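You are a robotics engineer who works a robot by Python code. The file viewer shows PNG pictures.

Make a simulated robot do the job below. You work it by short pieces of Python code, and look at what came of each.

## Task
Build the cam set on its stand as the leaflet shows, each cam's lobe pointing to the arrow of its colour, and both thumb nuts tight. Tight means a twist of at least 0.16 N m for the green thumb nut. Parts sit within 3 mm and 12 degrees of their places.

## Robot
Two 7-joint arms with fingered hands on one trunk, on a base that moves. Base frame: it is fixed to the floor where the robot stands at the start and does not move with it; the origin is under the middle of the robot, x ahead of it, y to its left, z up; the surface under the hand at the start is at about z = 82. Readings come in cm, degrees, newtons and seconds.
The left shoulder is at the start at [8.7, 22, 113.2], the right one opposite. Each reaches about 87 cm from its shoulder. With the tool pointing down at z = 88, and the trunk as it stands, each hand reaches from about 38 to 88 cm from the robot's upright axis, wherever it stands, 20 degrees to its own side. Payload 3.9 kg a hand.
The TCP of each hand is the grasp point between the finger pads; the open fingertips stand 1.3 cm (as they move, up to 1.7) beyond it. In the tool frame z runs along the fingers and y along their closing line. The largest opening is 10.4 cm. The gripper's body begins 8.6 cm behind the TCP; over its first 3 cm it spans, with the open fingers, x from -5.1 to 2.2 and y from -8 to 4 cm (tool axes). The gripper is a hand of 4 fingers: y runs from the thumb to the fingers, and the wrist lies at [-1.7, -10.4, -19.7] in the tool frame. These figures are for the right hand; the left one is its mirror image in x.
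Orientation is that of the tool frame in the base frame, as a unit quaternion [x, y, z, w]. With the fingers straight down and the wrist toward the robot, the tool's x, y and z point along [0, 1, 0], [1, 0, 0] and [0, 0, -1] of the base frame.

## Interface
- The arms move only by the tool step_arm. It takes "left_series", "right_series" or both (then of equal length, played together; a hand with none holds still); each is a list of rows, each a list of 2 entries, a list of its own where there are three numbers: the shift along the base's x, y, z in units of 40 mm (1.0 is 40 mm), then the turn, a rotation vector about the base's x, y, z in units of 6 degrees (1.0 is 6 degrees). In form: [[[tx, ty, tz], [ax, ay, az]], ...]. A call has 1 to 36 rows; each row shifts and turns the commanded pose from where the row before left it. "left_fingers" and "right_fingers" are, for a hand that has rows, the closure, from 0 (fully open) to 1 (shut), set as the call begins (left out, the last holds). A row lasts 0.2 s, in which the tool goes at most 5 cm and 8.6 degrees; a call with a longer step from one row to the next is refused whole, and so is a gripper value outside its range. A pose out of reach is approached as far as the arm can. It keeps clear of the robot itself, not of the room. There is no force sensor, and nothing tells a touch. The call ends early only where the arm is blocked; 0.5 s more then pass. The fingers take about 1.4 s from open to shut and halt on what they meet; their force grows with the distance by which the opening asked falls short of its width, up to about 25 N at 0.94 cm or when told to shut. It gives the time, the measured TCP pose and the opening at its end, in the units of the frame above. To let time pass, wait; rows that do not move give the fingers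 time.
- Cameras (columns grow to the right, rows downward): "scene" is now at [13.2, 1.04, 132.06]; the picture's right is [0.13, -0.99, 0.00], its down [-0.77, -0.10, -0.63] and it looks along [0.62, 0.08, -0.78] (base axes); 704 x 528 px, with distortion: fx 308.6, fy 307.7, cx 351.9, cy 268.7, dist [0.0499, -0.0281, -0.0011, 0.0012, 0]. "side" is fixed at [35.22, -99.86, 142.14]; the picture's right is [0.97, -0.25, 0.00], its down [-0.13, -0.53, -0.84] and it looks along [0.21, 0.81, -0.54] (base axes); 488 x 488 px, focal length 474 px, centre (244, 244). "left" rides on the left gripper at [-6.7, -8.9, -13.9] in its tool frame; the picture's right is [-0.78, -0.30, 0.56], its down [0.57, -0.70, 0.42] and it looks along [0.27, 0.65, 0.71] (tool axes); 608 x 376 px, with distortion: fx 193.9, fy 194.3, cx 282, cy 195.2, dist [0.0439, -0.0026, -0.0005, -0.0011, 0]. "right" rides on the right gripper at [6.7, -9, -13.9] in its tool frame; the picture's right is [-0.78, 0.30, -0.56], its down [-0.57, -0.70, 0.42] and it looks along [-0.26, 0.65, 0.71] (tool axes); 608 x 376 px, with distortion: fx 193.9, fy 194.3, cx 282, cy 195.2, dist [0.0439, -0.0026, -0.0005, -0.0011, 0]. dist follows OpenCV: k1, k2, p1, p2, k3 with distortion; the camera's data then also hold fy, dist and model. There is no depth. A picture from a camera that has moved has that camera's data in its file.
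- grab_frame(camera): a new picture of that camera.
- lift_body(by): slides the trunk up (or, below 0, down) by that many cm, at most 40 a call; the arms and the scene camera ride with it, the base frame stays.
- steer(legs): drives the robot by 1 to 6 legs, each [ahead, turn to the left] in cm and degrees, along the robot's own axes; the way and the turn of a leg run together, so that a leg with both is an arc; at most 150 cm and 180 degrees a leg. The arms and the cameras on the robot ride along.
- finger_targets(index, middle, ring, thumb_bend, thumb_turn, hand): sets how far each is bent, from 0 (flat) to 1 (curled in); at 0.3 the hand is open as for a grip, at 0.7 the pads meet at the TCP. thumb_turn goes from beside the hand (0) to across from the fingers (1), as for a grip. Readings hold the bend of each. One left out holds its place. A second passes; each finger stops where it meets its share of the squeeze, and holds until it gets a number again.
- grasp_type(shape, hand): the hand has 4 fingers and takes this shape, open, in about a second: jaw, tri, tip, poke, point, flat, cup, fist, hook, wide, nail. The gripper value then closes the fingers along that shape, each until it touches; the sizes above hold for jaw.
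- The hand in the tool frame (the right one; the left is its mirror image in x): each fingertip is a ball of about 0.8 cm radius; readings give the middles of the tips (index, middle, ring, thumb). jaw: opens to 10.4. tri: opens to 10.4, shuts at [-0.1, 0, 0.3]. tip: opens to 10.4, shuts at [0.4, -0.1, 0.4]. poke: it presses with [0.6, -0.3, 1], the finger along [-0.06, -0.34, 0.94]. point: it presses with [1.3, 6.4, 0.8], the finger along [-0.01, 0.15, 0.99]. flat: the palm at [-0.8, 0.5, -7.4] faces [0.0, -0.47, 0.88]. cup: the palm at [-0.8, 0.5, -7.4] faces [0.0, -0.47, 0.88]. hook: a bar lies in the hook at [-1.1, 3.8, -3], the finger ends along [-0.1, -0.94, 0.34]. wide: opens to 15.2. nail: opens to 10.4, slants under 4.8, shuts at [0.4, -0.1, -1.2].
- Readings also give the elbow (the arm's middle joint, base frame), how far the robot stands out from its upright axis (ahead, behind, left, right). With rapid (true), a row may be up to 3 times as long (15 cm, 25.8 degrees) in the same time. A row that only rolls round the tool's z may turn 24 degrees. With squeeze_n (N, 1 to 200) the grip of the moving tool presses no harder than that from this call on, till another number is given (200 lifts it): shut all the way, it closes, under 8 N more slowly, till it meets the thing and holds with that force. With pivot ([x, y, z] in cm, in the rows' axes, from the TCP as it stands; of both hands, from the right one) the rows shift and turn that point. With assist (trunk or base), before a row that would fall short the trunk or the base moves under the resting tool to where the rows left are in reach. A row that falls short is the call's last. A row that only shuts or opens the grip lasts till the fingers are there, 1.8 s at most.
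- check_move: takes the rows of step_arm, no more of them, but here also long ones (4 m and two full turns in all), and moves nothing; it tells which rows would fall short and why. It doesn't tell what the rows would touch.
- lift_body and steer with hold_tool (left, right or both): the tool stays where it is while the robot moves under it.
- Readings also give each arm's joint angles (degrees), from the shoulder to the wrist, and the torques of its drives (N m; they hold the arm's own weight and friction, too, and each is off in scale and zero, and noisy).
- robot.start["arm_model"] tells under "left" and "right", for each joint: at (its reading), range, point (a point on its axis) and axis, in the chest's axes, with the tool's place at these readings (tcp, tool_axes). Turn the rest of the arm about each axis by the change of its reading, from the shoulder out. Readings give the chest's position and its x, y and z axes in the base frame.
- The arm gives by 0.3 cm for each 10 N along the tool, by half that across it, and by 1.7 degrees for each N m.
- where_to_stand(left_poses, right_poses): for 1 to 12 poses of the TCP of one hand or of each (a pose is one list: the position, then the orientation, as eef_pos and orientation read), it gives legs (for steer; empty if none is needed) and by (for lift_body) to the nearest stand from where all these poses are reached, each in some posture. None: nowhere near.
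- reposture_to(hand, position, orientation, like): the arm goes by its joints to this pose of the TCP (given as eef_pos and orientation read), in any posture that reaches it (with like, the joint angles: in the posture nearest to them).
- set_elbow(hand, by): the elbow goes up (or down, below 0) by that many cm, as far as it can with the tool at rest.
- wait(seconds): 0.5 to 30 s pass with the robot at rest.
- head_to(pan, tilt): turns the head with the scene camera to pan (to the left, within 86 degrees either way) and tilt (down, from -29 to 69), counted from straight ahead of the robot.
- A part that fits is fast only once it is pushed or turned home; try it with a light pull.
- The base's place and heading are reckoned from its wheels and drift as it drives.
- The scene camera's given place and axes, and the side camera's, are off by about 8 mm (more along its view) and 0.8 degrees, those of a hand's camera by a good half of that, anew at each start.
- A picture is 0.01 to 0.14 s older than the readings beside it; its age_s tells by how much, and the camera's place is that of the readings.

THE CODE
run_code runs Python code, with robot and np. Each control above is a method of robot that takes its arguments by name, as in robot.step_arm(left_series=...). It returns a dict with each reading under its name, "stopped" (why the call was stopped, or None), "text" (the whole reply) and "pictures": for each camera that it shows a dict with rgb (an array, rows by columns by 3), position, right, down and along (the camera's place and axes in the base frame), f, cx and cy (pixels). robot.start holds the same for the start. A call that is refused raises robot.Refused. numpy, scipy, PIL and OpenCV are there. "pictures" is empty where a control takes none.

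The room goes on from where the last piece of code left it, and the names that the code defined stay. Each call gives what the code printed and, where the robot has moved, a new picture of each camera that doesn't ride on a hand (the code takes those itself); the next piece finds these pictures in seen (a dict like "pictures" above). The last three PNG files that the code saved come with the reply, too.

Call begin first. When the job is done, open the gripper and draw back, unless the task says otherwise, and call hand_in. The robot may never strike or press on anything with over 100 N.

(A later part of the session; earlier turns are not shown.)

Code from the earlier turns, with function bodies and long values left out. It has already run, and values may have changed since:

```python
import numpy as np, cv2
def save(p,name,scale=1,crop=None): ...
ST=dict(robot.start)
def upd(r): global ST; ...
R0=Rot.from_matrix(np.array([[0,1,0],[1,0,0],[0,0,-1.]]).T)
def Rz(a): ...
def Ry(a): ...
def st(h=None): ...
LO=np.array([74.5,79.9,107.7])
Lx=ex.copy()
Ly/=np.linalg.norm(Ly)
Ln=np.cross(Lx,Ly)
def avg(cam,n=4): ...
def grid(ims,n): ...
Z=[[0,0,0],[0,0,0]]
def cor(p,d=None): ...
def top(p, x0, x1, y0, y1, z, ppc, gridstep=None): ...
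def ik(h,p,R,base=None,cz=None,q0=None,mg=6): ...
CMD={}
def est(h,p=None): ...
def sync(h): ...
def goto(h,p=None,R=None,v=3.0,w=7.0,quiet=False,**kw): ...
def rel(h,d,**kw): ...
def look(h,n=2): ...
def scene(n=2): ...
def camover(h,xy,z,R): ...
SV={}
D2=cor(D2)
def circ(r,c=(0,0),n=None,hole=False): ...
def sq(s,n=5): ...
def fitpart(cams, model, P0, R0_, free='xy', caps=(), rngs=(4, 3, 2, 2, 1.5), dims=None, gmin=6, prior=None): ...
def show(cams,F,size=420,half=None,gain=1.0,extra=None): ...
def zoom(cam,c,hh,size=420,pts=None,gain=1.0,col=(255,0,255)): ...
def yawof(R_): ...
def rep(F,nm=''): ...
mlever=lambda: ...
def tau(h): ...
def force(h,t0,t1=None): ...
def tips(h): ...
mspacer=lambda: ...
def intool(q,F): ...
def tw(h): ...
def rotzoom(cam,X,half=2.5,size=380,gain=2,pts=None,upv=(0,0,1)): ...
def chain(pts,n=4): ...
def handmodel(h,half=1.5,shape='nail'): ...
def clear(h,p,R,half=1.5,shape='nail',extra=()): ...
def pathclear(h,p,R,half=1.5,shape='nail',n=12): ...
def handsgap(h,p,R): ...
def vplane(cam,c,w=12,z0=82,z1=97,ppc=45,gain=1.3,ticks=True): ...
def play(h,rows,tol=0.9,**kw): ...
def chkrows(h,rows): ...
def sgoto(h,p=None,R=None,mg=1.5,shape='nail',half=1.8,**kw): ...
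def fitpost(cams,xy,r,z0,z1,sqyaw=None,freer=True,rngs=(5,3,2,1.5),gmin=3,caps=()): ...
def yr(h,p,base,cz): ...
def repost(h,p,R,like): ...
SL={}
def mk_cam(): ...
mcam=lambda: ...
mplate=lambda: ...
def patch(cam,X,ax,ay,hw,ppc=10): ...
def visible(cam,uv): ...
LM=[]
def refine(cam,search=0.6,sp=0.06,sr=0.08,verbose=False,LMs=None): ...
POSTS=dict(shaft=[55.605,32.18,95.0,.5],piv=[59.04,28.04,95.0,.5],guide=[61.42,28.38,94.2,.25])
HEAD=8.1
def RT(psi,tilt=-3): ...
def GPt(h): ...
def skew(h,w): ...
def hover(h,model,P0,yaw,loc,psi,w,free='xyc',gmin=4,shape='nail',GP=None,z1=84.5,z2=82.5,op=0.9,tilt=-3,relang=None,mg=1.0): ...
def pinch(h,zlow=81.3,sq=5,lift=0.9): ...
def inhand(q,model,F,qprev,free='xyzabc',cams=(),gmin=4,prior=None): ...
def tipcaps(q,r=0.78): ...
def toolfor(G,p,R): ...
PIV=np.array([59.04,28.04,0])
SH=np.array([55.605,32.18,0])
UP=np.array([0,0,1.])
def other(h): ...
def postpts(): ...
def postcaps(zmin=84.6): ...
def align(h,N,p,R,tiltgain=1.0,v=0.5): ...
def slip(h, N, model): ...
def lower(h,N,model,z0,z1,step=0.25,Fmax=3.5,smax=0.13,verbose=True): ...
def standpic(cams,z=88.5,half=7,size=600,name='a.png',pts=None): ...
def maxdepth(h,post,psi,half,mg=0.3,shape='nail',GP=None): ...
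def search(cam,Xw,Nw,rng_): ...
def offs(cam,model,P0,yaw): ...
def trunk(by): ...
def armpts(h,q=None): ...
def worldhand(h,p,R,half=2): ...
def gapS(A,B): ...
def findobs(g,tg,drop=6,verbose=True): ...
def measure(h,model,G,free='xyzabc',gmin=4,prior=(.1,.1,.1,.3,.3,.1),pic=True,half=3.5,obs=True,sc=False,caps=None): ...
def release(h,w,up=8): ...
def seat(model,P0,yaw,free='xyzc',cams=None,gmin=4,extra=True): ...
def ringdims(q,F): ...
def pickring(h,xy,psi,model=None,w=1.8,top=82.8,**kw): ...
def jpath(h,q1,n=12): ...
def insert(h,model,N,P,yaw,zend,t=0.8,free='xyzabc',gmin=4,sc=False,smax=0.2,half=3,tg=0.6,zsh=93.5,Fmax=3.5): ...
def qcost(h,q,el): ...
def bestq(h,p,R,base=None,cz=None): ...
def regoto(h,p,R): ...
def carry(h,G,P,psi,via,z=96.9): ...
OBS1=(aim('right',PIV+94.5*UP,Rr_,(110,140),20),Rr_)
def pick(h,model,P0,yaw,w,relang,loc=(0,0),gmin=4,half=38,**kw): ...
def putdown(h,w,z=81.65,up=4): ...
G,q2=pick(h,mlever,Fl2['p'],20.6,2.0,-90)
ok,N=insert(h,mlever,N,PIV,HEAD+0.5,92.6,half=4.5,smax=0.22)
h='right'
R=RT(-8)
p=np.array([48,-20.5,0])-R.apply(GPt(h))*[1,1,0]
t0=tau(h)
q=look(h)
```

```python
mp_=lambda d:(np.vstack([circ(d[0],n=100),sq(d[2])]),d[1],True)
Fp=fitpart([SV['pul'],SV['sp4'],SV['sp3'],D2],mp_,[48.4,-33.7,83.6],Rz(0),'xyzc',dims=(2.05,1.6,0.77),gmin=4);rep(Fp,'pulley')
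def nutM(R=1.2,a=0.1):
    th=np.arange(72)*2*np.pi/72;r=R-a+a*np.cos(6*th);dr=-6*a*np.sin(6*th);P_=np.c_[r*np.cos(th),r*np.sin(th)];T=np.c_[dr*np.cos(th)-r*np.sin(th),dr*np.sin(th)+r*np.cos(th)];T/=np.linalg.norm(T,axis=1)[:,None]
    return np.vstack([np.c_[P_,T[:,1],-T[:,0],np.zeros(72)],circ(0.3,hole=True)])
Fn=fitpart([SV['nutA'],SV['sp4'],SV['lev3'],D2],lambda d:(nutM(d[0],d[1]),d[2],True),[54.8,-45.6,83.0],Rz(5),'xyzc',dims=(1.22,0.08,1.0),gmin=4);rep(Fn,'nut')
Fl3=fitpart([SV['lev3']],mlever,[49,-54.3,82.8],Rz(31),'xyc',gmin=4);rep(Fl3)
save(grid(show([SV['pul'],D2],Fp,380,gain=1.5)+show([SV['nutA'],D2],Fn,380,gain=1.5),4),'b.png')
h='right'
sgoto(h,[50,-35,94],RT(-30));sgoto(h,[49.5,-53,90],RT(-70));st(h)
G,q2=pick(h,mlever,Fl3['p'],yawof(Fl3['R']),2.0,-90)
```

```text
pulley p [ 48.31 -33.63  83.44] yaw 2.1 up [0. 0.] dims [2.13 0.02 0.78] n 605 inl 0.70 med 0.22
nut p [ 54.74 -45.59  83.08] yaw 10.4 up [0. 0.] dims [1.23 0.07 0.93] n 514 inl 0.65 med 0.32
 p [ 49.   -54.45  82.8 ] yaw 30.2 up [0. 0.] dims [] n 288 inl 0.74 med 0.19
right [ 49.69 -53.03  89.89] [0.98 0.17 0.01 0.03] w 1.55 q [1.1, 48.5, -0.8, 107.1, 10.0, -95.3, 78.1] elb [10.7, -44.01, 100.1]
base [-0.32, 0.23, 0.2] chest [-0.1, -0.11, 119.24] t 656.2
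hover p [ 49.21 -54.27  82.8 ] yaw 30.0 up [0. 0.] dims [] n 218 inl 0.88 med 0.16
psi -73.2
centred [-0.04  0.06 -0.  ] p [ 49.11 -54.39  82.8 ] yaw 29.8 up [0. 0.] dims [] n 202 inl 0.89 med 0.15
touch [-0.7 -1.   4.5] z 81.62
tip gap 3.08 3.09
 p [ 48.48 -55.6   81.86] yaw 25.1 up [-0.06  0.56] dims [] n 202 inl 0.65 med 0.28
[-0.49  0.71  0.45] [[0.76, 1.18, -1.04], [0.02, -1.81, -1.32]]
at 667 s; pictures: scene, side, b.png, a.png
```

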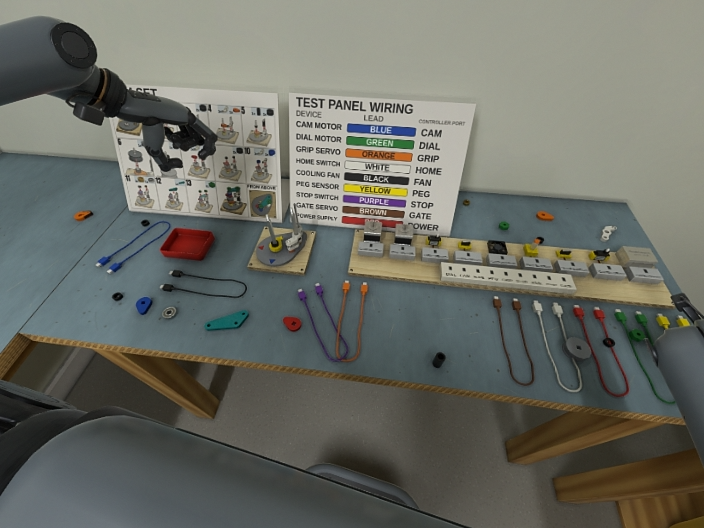

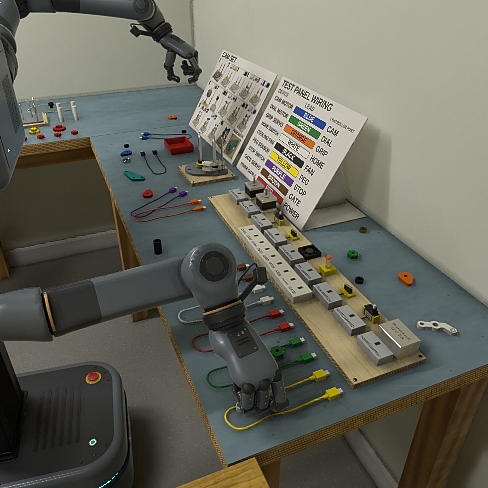

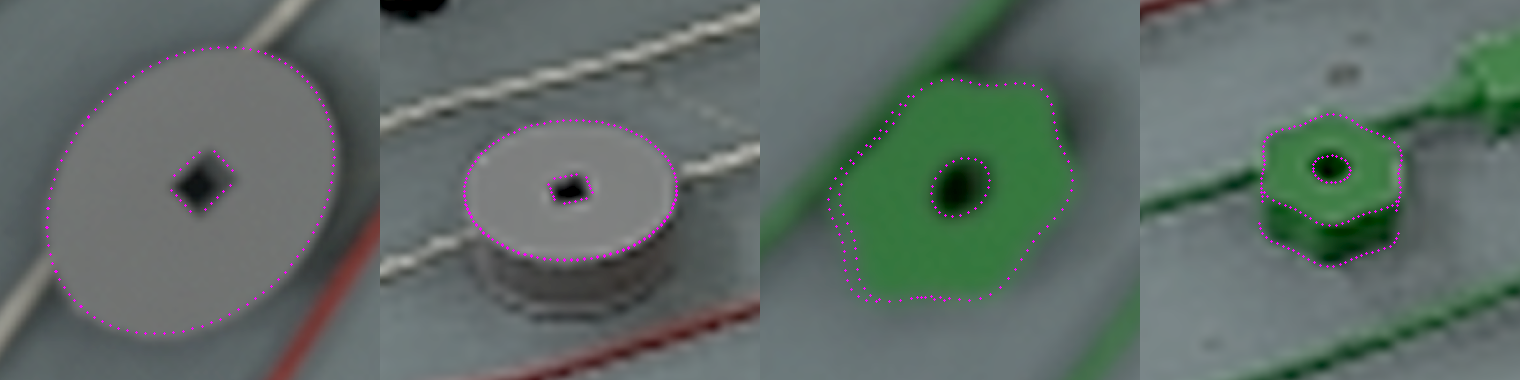

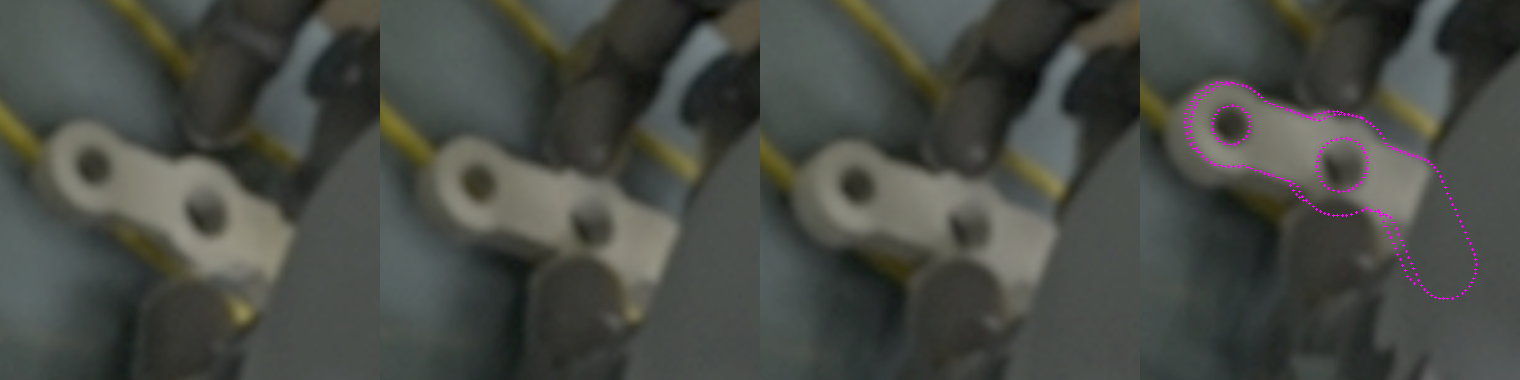

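```python
rel(h,[0,0,2.6],v=1)
sgoto(h,[50,-35,85],RT(-45),v=1.5,w=5);print(tw(h),ST['right_joint angles'])
sgoto(h,[49,-7,85],RT(-22),v=1.5,w=5);st(h)
putdown(h,2.0)
q=look(h);Fl3=fitpart([q],mlever,[49,-6.5,82.8],Rz(81),'xyc',caps=tipcaps(q),gmin=4,rngs=(8,6,4,3,2,1.5));rep(Fl3);save(show([q],Fl3,400,gain=1.5)[0],'a.png')
```

```text
3.09 [-0.8, 43.0, -20.4, 119.8, 0.8, -89.8, 76.4]
right [49.12 -7.04 84.85] [0.83 0.56 0.01 0.02] w 1.39 q [18.3, 23.5, -52.6, 115.5, -11.2, -99.8, 78.0] elb [18.27, -30.89, 93.91]
base [-0.32, 0.23, 0.2] chest [0.15, 0.05, 119.32] t 675.0
put [-0.6 -1.2  0.5] 3.09
 p [48.95 -6.7  82.8 ] yaw 83.1 up [0. 0.] dims [] n 225 inl 0.86 med 0.19
at 680 s; pictures: scene, side, a.png
```

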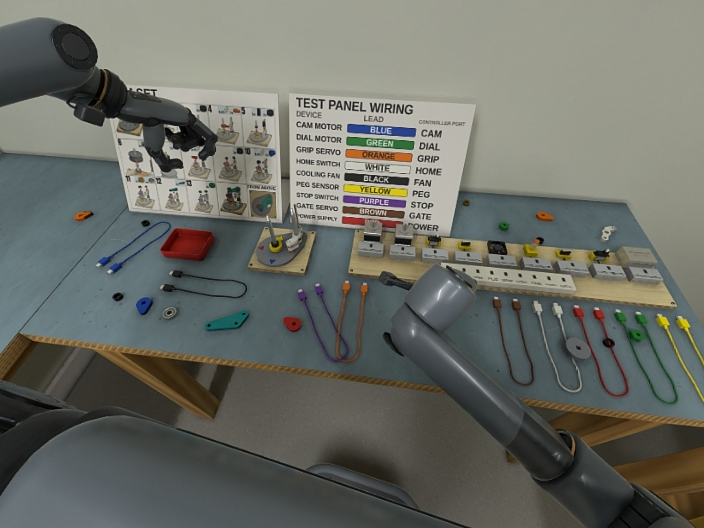

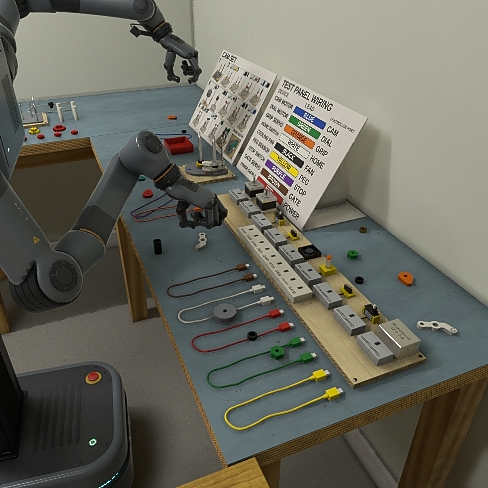

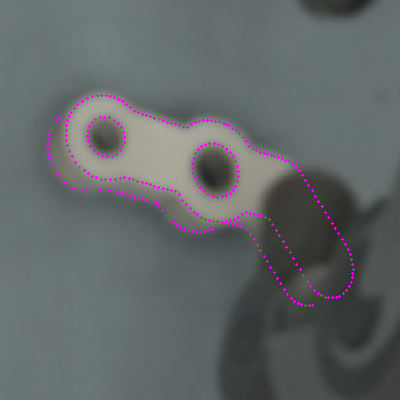

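```python
sgoto(h,[51,-38,88],RT(30));st(h)
G,q2=pickring(h,(51.82,-40.24),45)
assert 2.75<tw(h)<3.2
```

```text
right [ 51.09 -38.13  87.99] [0.5  0.86 0.02 0.01] w 2.95 q [-8.1, 80.5, -7.2, 115.6, 80.2, -40.9, -8.1] elb [7.95, -50.67, 113.93]
base [-0.32, 0.23, 0.2] chest [-0.04, 0.04, 119.27] t 683.2
hover p [ 51.66 -40.19  82.8 ] yaw 0.0 up [0. 0.] dims [] n 46 inl 0.87 med 0.12
centred [ 0.04  0.03 -0.  ] p [ 51.75 -40.18  82.8 ] yaw 0.0 up [0. 0.] dims [] n 45 inl 0.91 med 0.10
ring R,t [0.9  0.71]
touch [-0.5 -1.3  4.9] z 81.57
tip gap 2.89 2.93
 p [ 51.56 -40.34  83.4 ] yaw 0.1 up [ 0. -0.] dims [] n 27 inl 0.96 med 0.08
[ 0.42 -0.34 -1.25] [[0.77, 1.14, -1.18], [0.16, -1.72, -1.37]]
at 693 s; pictures: scene, side, a.png
```

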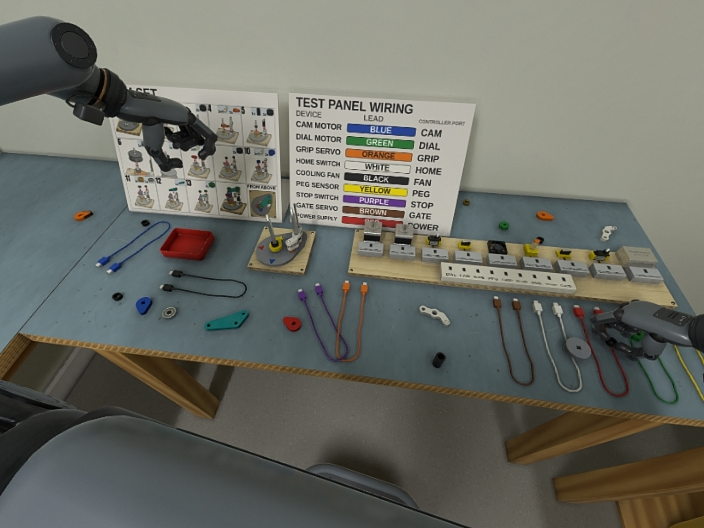

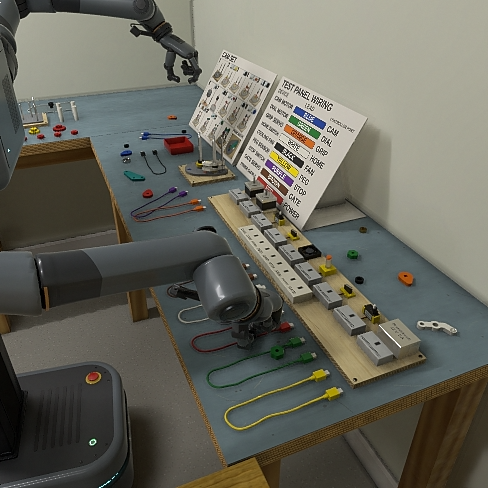

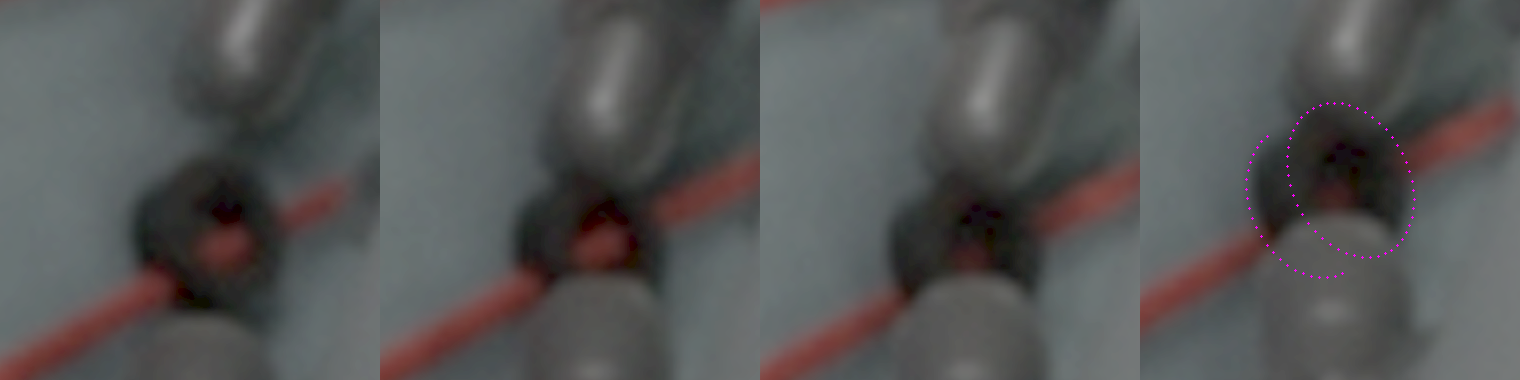

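```python
rel(h,[0,0,2.4],v=1);sgoto(h,[43.5,-15.5,84.6],RT(45),v=1.5);putdown(h,1.8)
q=look(h);Fs4=fitpart([q],mspacer,[43,-15.4,82.8],Rz(0),'xy',caps=tipcaps(q),gmin=3,rngs=(8,6,4,3,2,1.5));rep(Fs4);i0=show([q],Fs4,380,25,gain=1.8)
MNUT=(nutM(1.23,0.07),1.0,True);mnut=lambda:MNUT
sgoto(h,[54,-44,89],RT(0));st(h)
q,F=hover(h,mnut,[54.74,-45.59,83.0],10.4,(0,0),-4,2.45,z2=82.8)
save(grid(i0+show([q],F,380,35,gain=1.8),2),'a.png')
```

```text
put [0.6 0.4 0.8] 3.01
 p [ 42.93 -15.61  82.8 ] yaw 0.0 up [0. 0.] dims [] n 50 inl 1.00 med 0.09
right [ 54.1  -44.09  89.  ] [0.71 0.71 0.02 0.02] w 2.72 q [-6.8, 68.8, -3.8, 111.8, 50.8, -51.1, 25.4] elb [7.45, -49.27, 108.48]
base [-0.32, 0.23, 0.2] chest [-0.01, 0.04, 119.24] t 706.7
hover p [ 54.81 -45.62  83.  ] yaw 12.0 up [0. 0.] dims [] n 113 inl 0.88 med 0.13
centred [ 0.01 -0.   -0.  ] p [ 54.86 -45.72  83.  ] yaw 10.4 up [0. 0.] dims [] n 106 inl 0.93 med 0.14
at 709 s; pictures: scene, side, a.png
```

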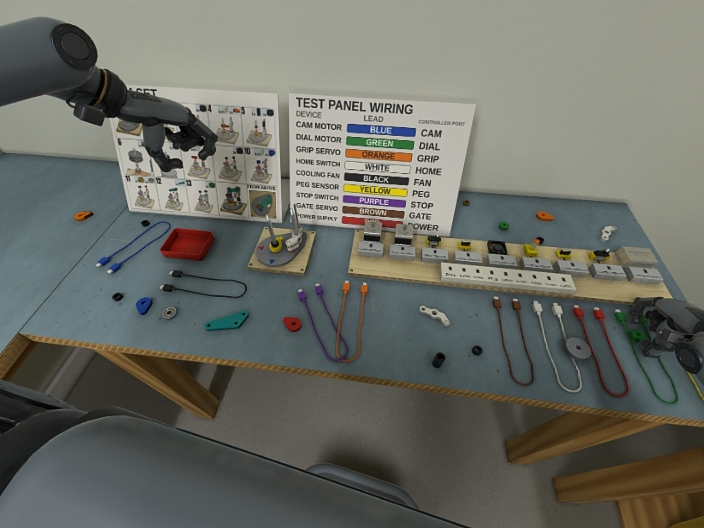

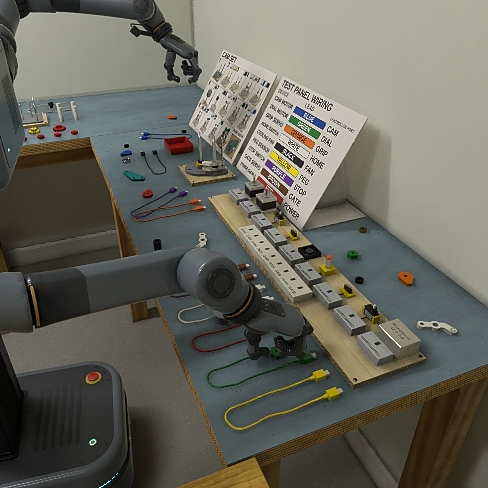

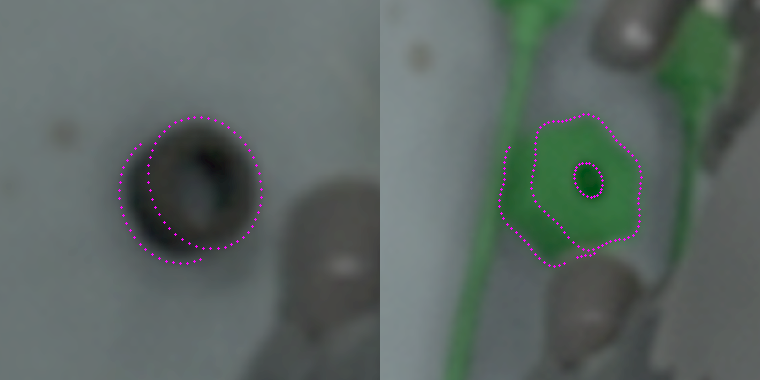

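```python
rel(h,[0,0,3],v=1);sgoto(h,CMD[h][0],RT(88));st(h)
q,F=hover(h,mnut,F['p'],10.4,(0,0),88,2.3,z2=82.8,relang=90)
q0,q1,q2=pinch(h)
save(grid([zoom(x,(284,226),28,380,gain=1.8) for x in(q0,q1,q2)],3),'a.png')
```

```text
right [ 54.96 -46.12  85.9 ] [ 0.02  1.    0.03 -0.  ] w 3.28 q [36.5, 57.5, -18.0, 54.6, 99.6, -96.7, -95.2] elb [23.92, -44.33, 109.2]
base [-0.32, 0.23, 0.2] chest [0.02, 0.08, 119.24] t 713.4
hover p [ 54.79 -45.42  83.  ] yaw 11.3 up [0. 0.] dims [] n 128 inl 0.96 med 0.15
psi 89.1
centred [ 0.02  0.01 -0.  ] p [ 54.73 -45.49  83.  ] yaw 9.7 up [0. 0.] dims [] n 117 inl 0.91 med 0.15
touch [-0.4 -1.9  6.7] z 81.58
tip gap 3.57 3.59
at 722 s; pictures: scene, side, a.png
```

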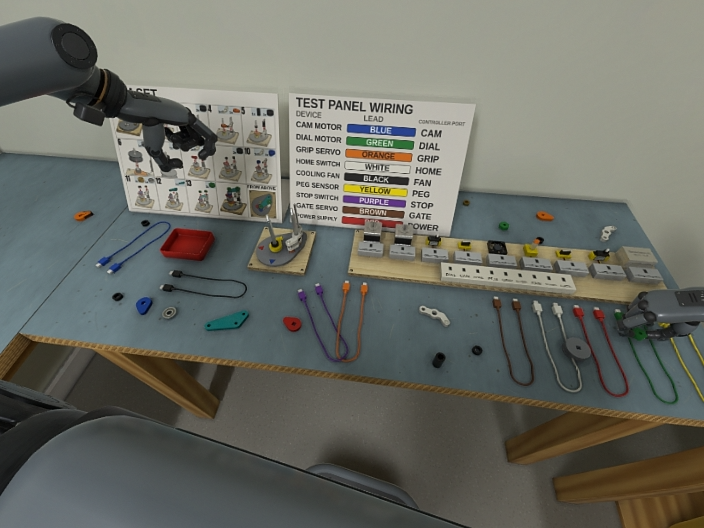

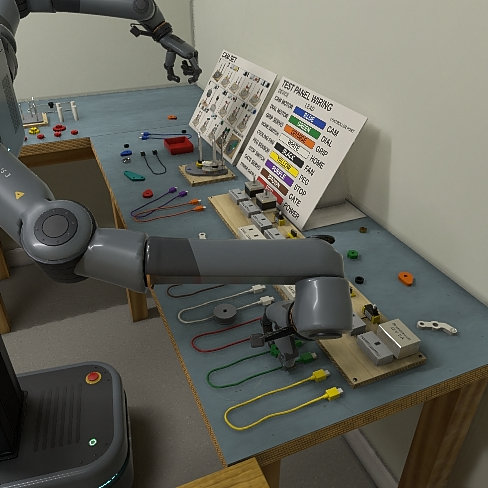

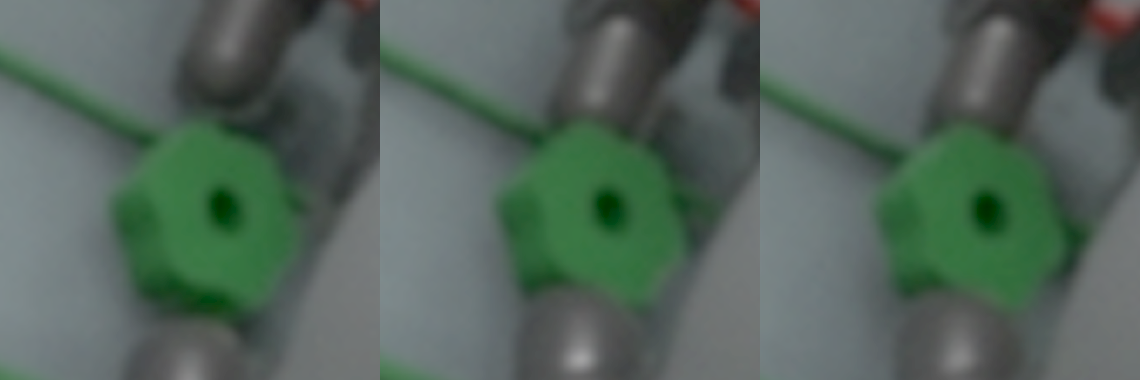

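```python
rel(h,[0,0,2.5],v=1);sgoto(h,[52,-15.5,84.8],RT(85),v=1.5);putdown(h,2.3)
q=look(h);FnA=fitpart([q],mnut,[51.6,-15.5,83.0],Rz(6),'xyc',caps=tipcaps(q),gmin=3,rngs=(8,6,4,3,2,1.5));rep(FnA);i0=show([q],FnA,380,25,gain=1.8)
MPU=(np.vstack([circ(2.12,n=110),sq(0.78)]),0.15,True);mpul=lambda:MPU
sgoto(h,[48.5,-33,91],RT(60,0));upd(robot.grasp_type(shape='tri',hand=h))
GTRI=lambda h:np.array([-0.08 if h=='right' else 0.08,-0.15,0.3])
q,F=hover(h,mpul,[48.33,-33.65,83.6],2,(0,0),60,4.25,shape='tri',GP=GTRI(h),z1=86.5,z2=85.2,tilt=0)
print(tips(h).tolist());save(grid(i0+show([q],F,380,45,gain=1.8),2),'a.png');st(h)
```

```text
put [-0.8 -2.1  3.7] 3.55
 p [ 51.53 -15.62  83.  ] yaw 2.0 up [0. 0.] dims [] n 130 inl 0.91 med 0.15
goto err right [-0.34 -0.13 -0.28] 0.25
hover p [ 48.16 -33.72  83.6 ] yaw 7.3 up [0. 0.] dims [] n 142 inl 0.89 med 0.13
centred [-0.02  0.   -0.  ] p [ 48.13 -33.71  83.6 ] yaw -5.5 up [0. 0.] dims [] n 137 inl 0.88 med 0.20
[[1.01, 3.38, 0.44], [-1.07, 3.4, 0.39], [-2.99, -0.71, -5.4], [0.03, -3.48, 0.28]]
right [ 48.08 -33.53  85.02] [0.26 0.96 0.   0.  ] w 5.18 q [-0.9, 66.8, -7.0, 111.7, 89.9, -62.9, -42.9] elb [9.62, -49.06, 107.69]
base [-0.32, 0.23, 0.2] chest [0.04, 0.02, 119.25] t 740.5
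at 741 s; pictures: scene, side, a.png
```

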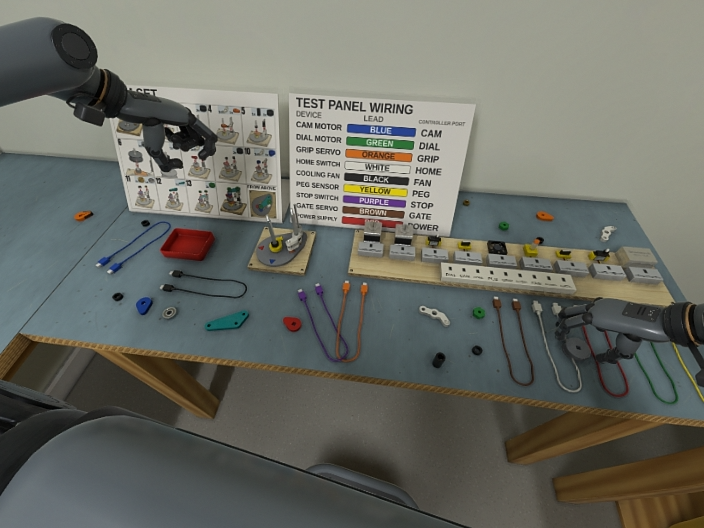

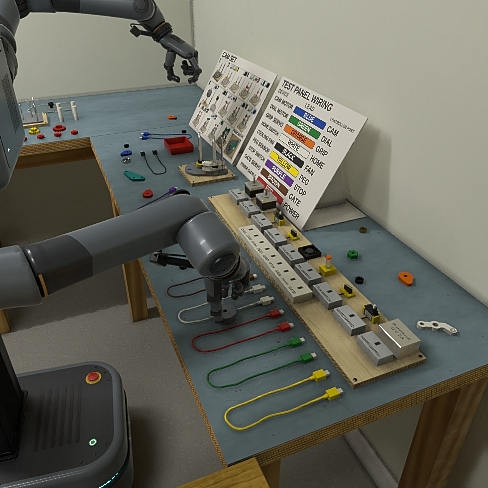

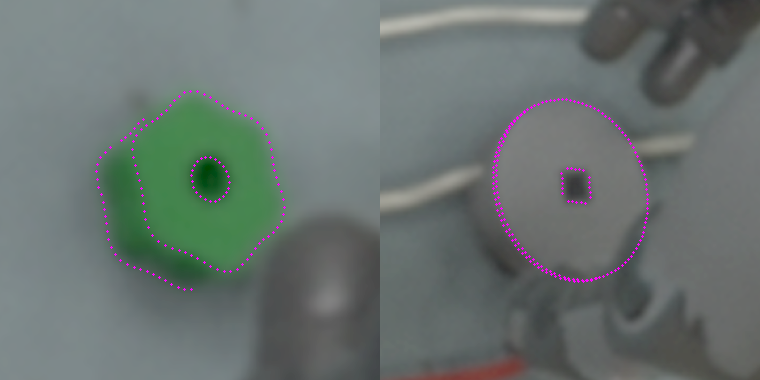

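```python
rel(h,[0.12,0.08,0]);t0=tau(h);rel(h,[0,0,83.45-CMD[h][0][2]],v=0.35);print(force(h,t0));q0=look(h)
play(h,[Z],g=1,squeeze_n=6);upd(robot.wait(seconds=0.8));q1=look(h);print(tips(h).tolist())
rel(h,[0,0,1],v=0.8);upd(robot.wait(seconds=2));q2=look(h);print(tips(h).tolist())
D3=avg('side',2);D3['h']='side';D3=cor(D3)
save(grid([zoom(x,(275,235),42,380,gain=1.8) for x in(q0,q1,q2)]+[rotzoom(D3,q2['tp'],5,380)],4),'a.png')
```

```text
[-0.65 -0.16  0.45]
[[0.93, 2.45, 0.4], [-1.1, 2.35, 0.38], [-2.96, -0.72, -6.2], [-0.01, -2.62, 0.33]]
[[0.93, 2.45, 0.4], [-1.1, 2.35, 0.38], [-3.01, -0.36, -6.49], [-0.01, -2.62, 0.33]]
at 747 s; pictures: scene, side, a.png
```

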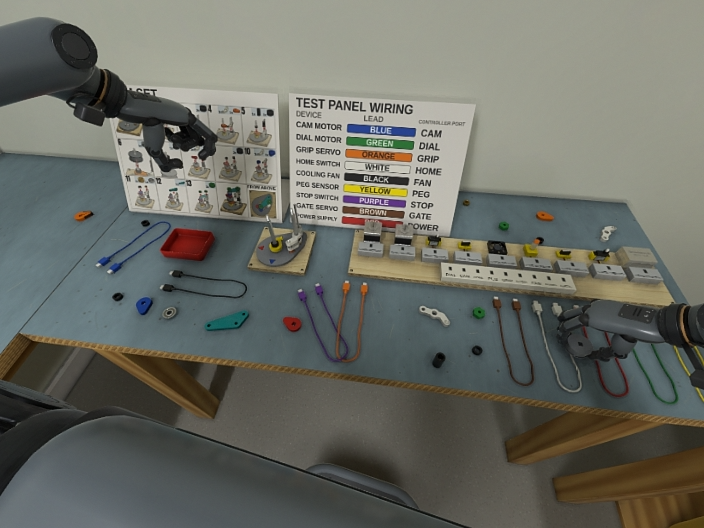

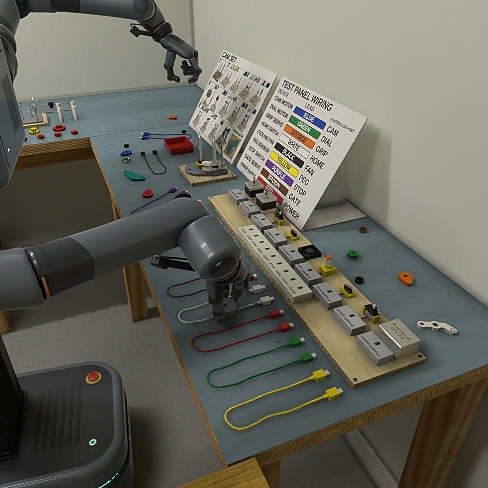

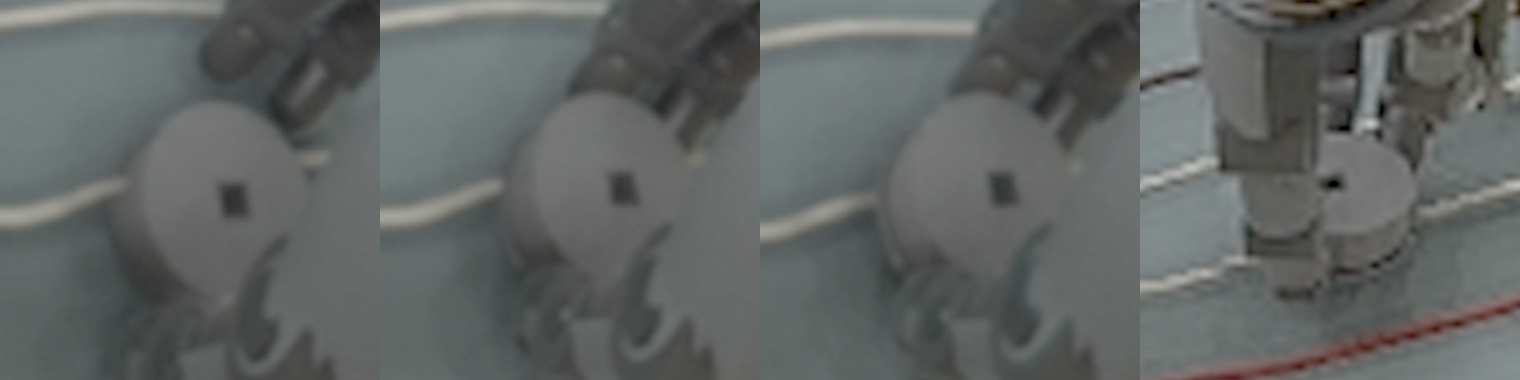

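```python
rel(h,[0,0,2.5],v=1);sgoto(h,[48,-12,87],RT(60,0),v=1.5,shape='tri');sgoto(h,[46,2,86.5],RT(60,0),v=1.5,shape='tri')
putdown(h,4.3,z=83.42)
R=Rz(30)*R0;sgoto(h,camover(h,[46-1,2],87.5,R),R,shape='tri');Qp=look(h,4)
Fp=fitpart([Qp],mpul,[46,2,83.5],Rz(2),'xyc',gmin=4,rngs=(8,6,4,3,2,1.5));rep(Fp)
def sqyaw(q,c,r=0.75):
    im=top(q,c[0]-r,c[0]+r,c[1]-r,c[1]+r,c[2],60).astype(float).mean(2)/255;im=im**2.2;n=im.shape[0]
    X,Y=np.meshgrid(c[0]+r-np.arange(n)/60,c[1]+r-np.arange(n)/60,indexing='ij');rr=np.hypot(X-c[0],Y-c[1])
    bg=np.median(im[(rr>0.65)&(rr<r)]);w=np.clip(bg-im,0,None);w=np.minimum(w,0.6*np.percentile(w,97))*(rr<r)
    z=(X-(X*w).sum()/w.sum())+1j*(Y-(Y*w).sum()/w.sum());m=(w*z**4/(abs(z)**2+1e-3)).sum();return (np.degrees(np.angle(-m))/4)
print(sqyaw(Qp,Fp['p']),sqyaw(SV['pul'],[48.33,-33.65,83.5]),'check yel -38.7:',sqyaw(SL['yel'],[44.33,30.66,82.8]),'red 77.2:',sqyaw(SL['red'],[38.53,20.89,82.8]))
save(top(Qp,Fp['p'][0]-2.5,Fp['p'][0]+2.5,Fp['p'][1]-2.5,Fp['p'][1]+2.5,83.5,80,1),'a.png');st()
```

```text
put [-0.7 -0.8  0.7] 5.16
 p [46.    2.04 83.5 ] yaw 2.7 up [0. 0.] dims [] n 130 inl 0.99 med 0.13
3.7283664853501395 4.007068108748564 check yel -38.7: -38.45928453710663 red 77.2: -11.395893119974211
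left [ 53.99  43.86 105.93] [0.86 0.5  0.01 0.02] w 2.87 q [6.6, 110.5, -8.3, 103.5, 125.6, -46.5, -25.1] elb [9.83, 49.48, 129.24]
right [56.1   0.68 87.4 ] [ 0.5   0.87 -0.   -0.  ] w 5.21 q [32.3, 25.2, -45.9, 106.5, 23.9, -74.3, 30.9] elb [25.23, -30.87, 97.99]
base [-0.32, 0.23, 0.2] chest [0.06, 0.05, 119.25] t 760.9
at 761 s; pictures: scene, side, a.png
```

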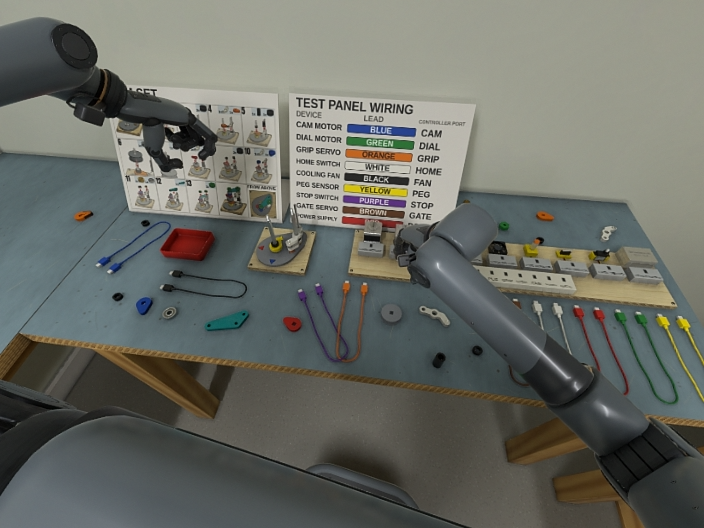

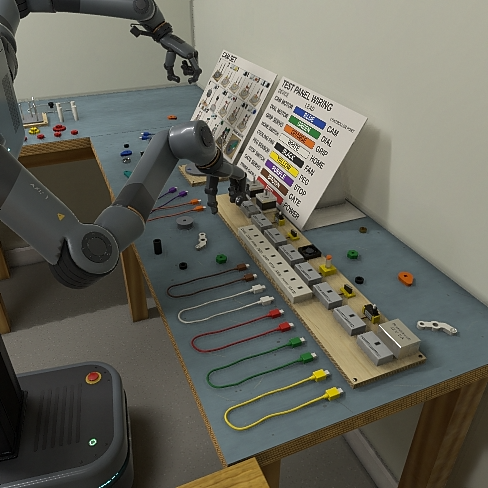

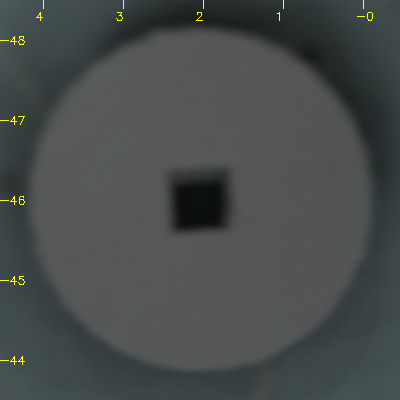

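```python
sgoto('right',[55,-12,102],Rz(20)*R0,shape='tri');upd(robot.grasp_type(shape='nail',hand='right'));play('right',[Z],g=0.75,squeeze_n=200)
sgoto('right',[54,-26,110],Rz(20)*R0);sgoto('left',[54,36,112],RT(-20));st()
r=upd(robot.steer(legs=[[8,0],[0,25]]));print(r['stopped']);sync('left');sync('right');st()
upd(robot.head_to(pan=-10,tilt=50))
S=scene(3);Sr=refine(S,search=2.0,sp=2,sr=2,verbose=True)
```

```text
left [ 53.9   35.86 111.97] [0.82 0.57 0.01 0.02] w 2.87 q [5.4, 125.8, -2.4, 115.9, 122.7, -38.5, 2.2] elb [9.1, 45.69, 136.35]
right [ 54.03 -26.03 109.83] [0.57 0.82 0.   0.  ] w 2.58 q [28.7, 50.5, 0.3, 125.4, 59.4, -99.5, 20.5] elb [22.27, -43.03, 105.14]
base [-0.32, 0.23, 0.2] chest [0.06, -0.0, 119.26] t 769.2
None
left [ 41.6   55.47 111.95] [0.68 0.74 0.02 0.02] w 2.87 q [5.8, 125.7, -2.7, 116.0, 122.7, -38.5, 2.1] elb [-3.1, 45.47, 136.11]
right [ 67.92  -0.74 109.83] [0.38 0.92 0.   0.  ] w 2.58 q [28.7, 50.5, 0.2, 125.3, 59.4, -99.4, 20.5] elb [46.34, -29.64, 105.21]
base [8.07, 0.52, 25.1] chest [8.09, -0.04, 119.25] t 772.2
refine scene 143 [0.05 0.01 0.02 0.02 0.05 0.17] med px 0.07
at 773 s; pictures: scene, side
```

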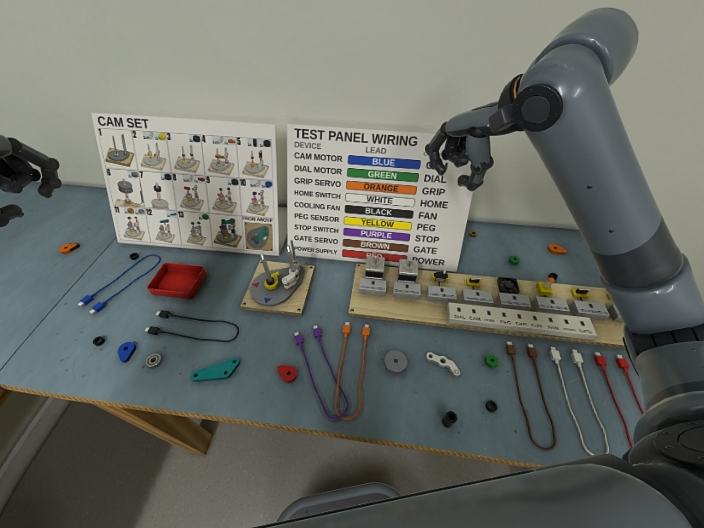

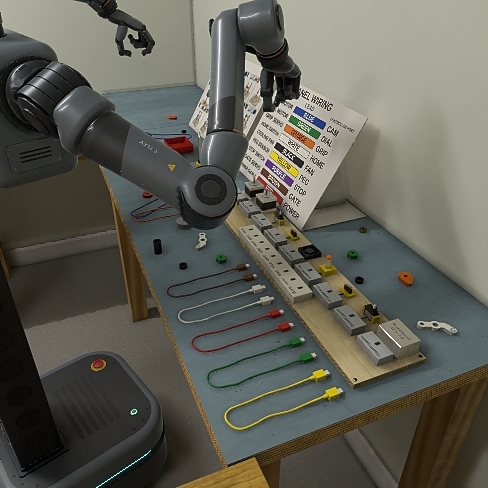

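```python
_ik=ik
def ik(h,p,R,base=None,cz=None,q0=None,mg=6):
    if base is None: a=ST['chest axes'][0];base=[ST['chest position'][0],ST['chest position'][1],np.degrees(np.arctan2(a[1],a[0]))]
    return _ik(h,p,R,base,cz,q0,mg)
def drift(cams):
    ds=[];c0=np.array([58,30,0.])
    for c in cams:
        r=refine(c,search=1.0,sp=0.3,sr=0.3,verbose=True)
        if r['nlm']<20: continue
        x=r['dx'];X=np.array([62,28,92.]);d=x[:3]+np.cross(np.radians(x[3:]),X-c['position']);ds.append([*d,x[5]])
    ds=np.array(ds);print(ds);return ds.mean(0)
def applydrift(d):
    global LO,Lx,Ly,Ln,HEAD,PIV,SH,LM
    X0=np.array([62,28,92.]);Ri=Rz(-d[3]);T=lambda X:X0+Ri.apply(np.array(X,float)-X0-np.array([d[0],d[1],0]))
    LO=T(LO);Lx,Ly,Ln=Ri.apply(Lx),Ri.apply(Ly),Ri.apply(Ln);HEAD-=d[3];PIV=T(PIV);SH=T(SH)
    for k in POSTS: POSTS[k][:3]=[float(v) for v in T(POSTS[k][:3])]
    LM=[(T(X),Ri.apply(ax),Ri.apply(ay),Tm) for X,ax,ay,Tm in LM];print(POSTS,HEAD)
cs=[S,look('right',3)]
for pa,ti in[(5,45),(-20,45),(0,52)]: upd(robot.head_to(pan=pa,tilt=ti));cs.append(scene(3))
sgoto('left',[50,52,108],RT(0));cs.append(look('left',3));sgoto('left',[52,48,107],RT(-10));cs.append(look('left',3))
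d=drift(cs);applydrift(d)
```

```text
refine scene 143 [0.03 0.02 0.   0.02 0.04 0.17] med px 0.07
refine right 110 [-0.02  0.18  0.07 -0.01  0.06  0.12] med px 0.11
refine scene 143 [-0.02 -0.   -0.05  0.05 -0.03  0.18] med px 0.07
refine scene 144 [-0.01  0.01 -0.04  0.01 -0.01  0.17] med px 0.09
refine scene 143 [ 0.    0.02 -0.02  0.03  0.    0.17] med px 0.08
refine left 86 [-0.03  0.08 -0.03 -0.01  0.1   0.23] med px 0.08
refine left 107 [-0.09  0.06  0.03 -0.04 -0.04  0.28] med px 0.08
[[-0.07  0.16 -0.02  0.17]
 [-0.12  0.19  0.06  0.12]
 [-0.07  0.17 -0.01  0.18]
 [-0.08  0.14 -0.03  0.17]
 [-0.07  0.17 -0.01  0.17]
 [-0.02  0.17 -0.06  0.23]
 [-0.    0.15  0.05  0.28]]
{'shaft': [55.678489096110496, 32.03561977592933, 95.0, 0.5], 'piv': [59.09998651650534, 27.884453626251453, 95.0, 0.5], 'guide': [61.4810813033262, 28.216699944778163, 94.2, 0.25]} 7.913382068093739
at 780 s; pictures: scene, side
```

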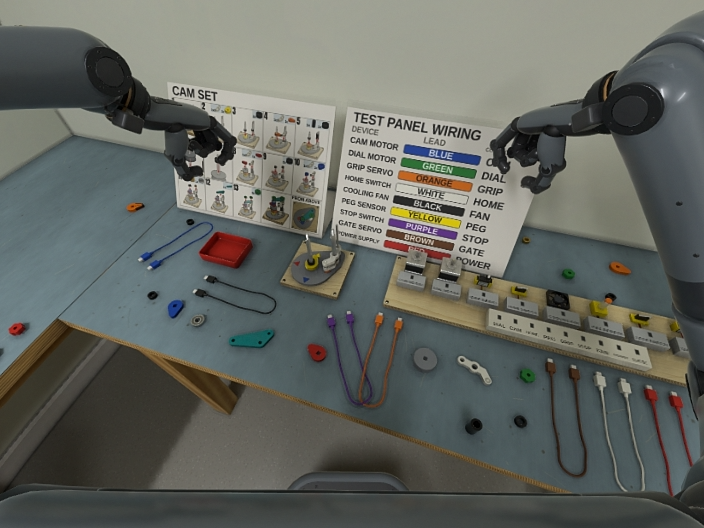

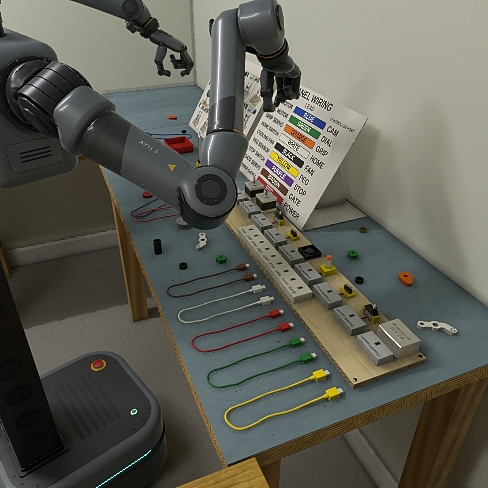

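```python
_clear=clear
WP=np.array([92.8,-10,0]);WN=np.array([np.cos(np.radians(7.8)),np.sin(np.radians(7.8)),0])
def clear(h,p,R,half=1.5,shape='nail',extra=()):
    o=_clear(h,p,R,half,shape,extra);S=handmodel(h,half,shape);C=np.array(p)+R.apply(S[:,:3]);o['wall']=round(float((-(C-WP)@WN-S[:,3]).min()),2);return o
for cz in (119,110):
    for nm,p,psi in [('or',[87.5,-31.3,81.5],-20),('lev4',[85,-46.5,81.5],-55),('lev4',[85,-46.5,81.5],45),('brass',[87.3,-11.5,81.5],-30),('brass',[87.3,-11.5,81.5],0),('nutB',[80,-21,81.5],0),('sp5',[77,-29.5,81.5],-80),('B',[58,19,81.5],0)]:
        print(cz,nm,psi,bestq('right',p,RT(psi),cz=cz))
sgoto('right',[76,-22,100],RT(-10));sgoto('right',[85,-33,92],RT(-15));st('right')
QF=look('right',3);save(top(QF,72,96,-54,-6,82.8,28,4),'a.png')
```

```text
119 or -20 (np.float64(0.06527818947855812), array([ 20.17,  71.13, -38.21,  74.3 ,  37.52, -46.4 ,  69.34]), array([ 16.27, -48.46, 109.89]))
119 lev4 -55 (np.float64(0.052232640800684065), array([ 20.43,  71.94, -38.16,  60.07,  39.98, -57.21,  87.67]), array([ 16.24, -48.61, 110.29]))
119 lev4 45 None
119 brass -30 (np.float64(0.2051130541971323), array([ 35.98,  50.39, -44.77,  73.19,  21.96, -72.18,  87.8 ]), array([ 24.79, -41.34, 105.14]))
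119 brass 0 (np.float64(0.11708382952469613), array([ 29.19,  57.12, -40.17,  79.09,  30.2 , -51.76,  59.48]), array([ 21.39, -44.26, 105.84]))
119 nutB 0 (np.float64(0.13340107765151327), array([  4.13,  70.36, -25.6 ,  97.72,  30.3 , -47.37,  61.87]), array([ 11.13, -49.03, 108.31]))
119 sp5 -80 (np.float64(0.2653028731323509), array([ 25.4 ,  71.02, -46.31,  88.77,  41.82, -94.35, 129.82]), array([ 17.78, -48.09, 110.34]))
119 B 0 (np.float64(0.8845904161334579), array([ 53.35,  36.67, -82.76, 107.45,  19.78, -92.26, 112.91]), array([ 31.52, -33.51, 106.01]))
110 or -20 (np.float64(0.12484816060258838), array([ 15.26,  71.52, -18.7 ,  82.43,  39.67, -59.99,  58.89]), array([ 14.88, -49.  , 101.31]))
110 lev4 -55 (np.float64(0.1895299223003923), array([ 14.38,  73.4 , -16.94,  68.72,  36.81, -70.08,  78.39]), array([ 14.42, -49.38, 102.15]))
110 lev4 45 None
110 brass -30 (np.float64(0.1329590946608628), array([ 40.13,  58.16, -42.88,  83.1 ,  29.38, -80.97,  85.38]), array([ 24.9 , -43.63, 100.05]))
110 brass 0 (np.float64(0.05775511027791945), array([ 33.24,  66.14, -38.64,  88.77,  39.07, -59.82,  58.48]), array([ 21.23, -46.54, 101.34]))
110 nutB 0 (np.float64(0.30281002992348344), array([  1.36,  74.58, -12.42, 106.16,  39.81, -57.62,  55.6 ]), array([ 10.32, -49.99, 101.77]))
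110 sp5 -80 (np.float64(2.243436993005897), array([  25.01,   77.36,  -36.8 ,   96.82,   46.29, -103.19,  125.9 ]), array([ 16.74, -49.33, 104.52]))
110 B 0 (np.float64(0.9703296904498557), array([ 75.35,  44.93, -90.56, 118.8 ,  39.52, -92.47, 121.13]), array([ 35.07, -34.22, 108.13]))
right [ 84.85 -32.83  91.98] [0.79 0.61 0.01 0.02] w 2.58 q [9.3, 50.8, 10.1, 86.7, 26.9, -71.0, 34.6] elb [39.93, -34.57, 102.38]
base [8.07, 0.52, 25.1] chest [7.95, -0.02, 119.23] t 783.9
at 784 s; pictures: scene, side, a.png
```

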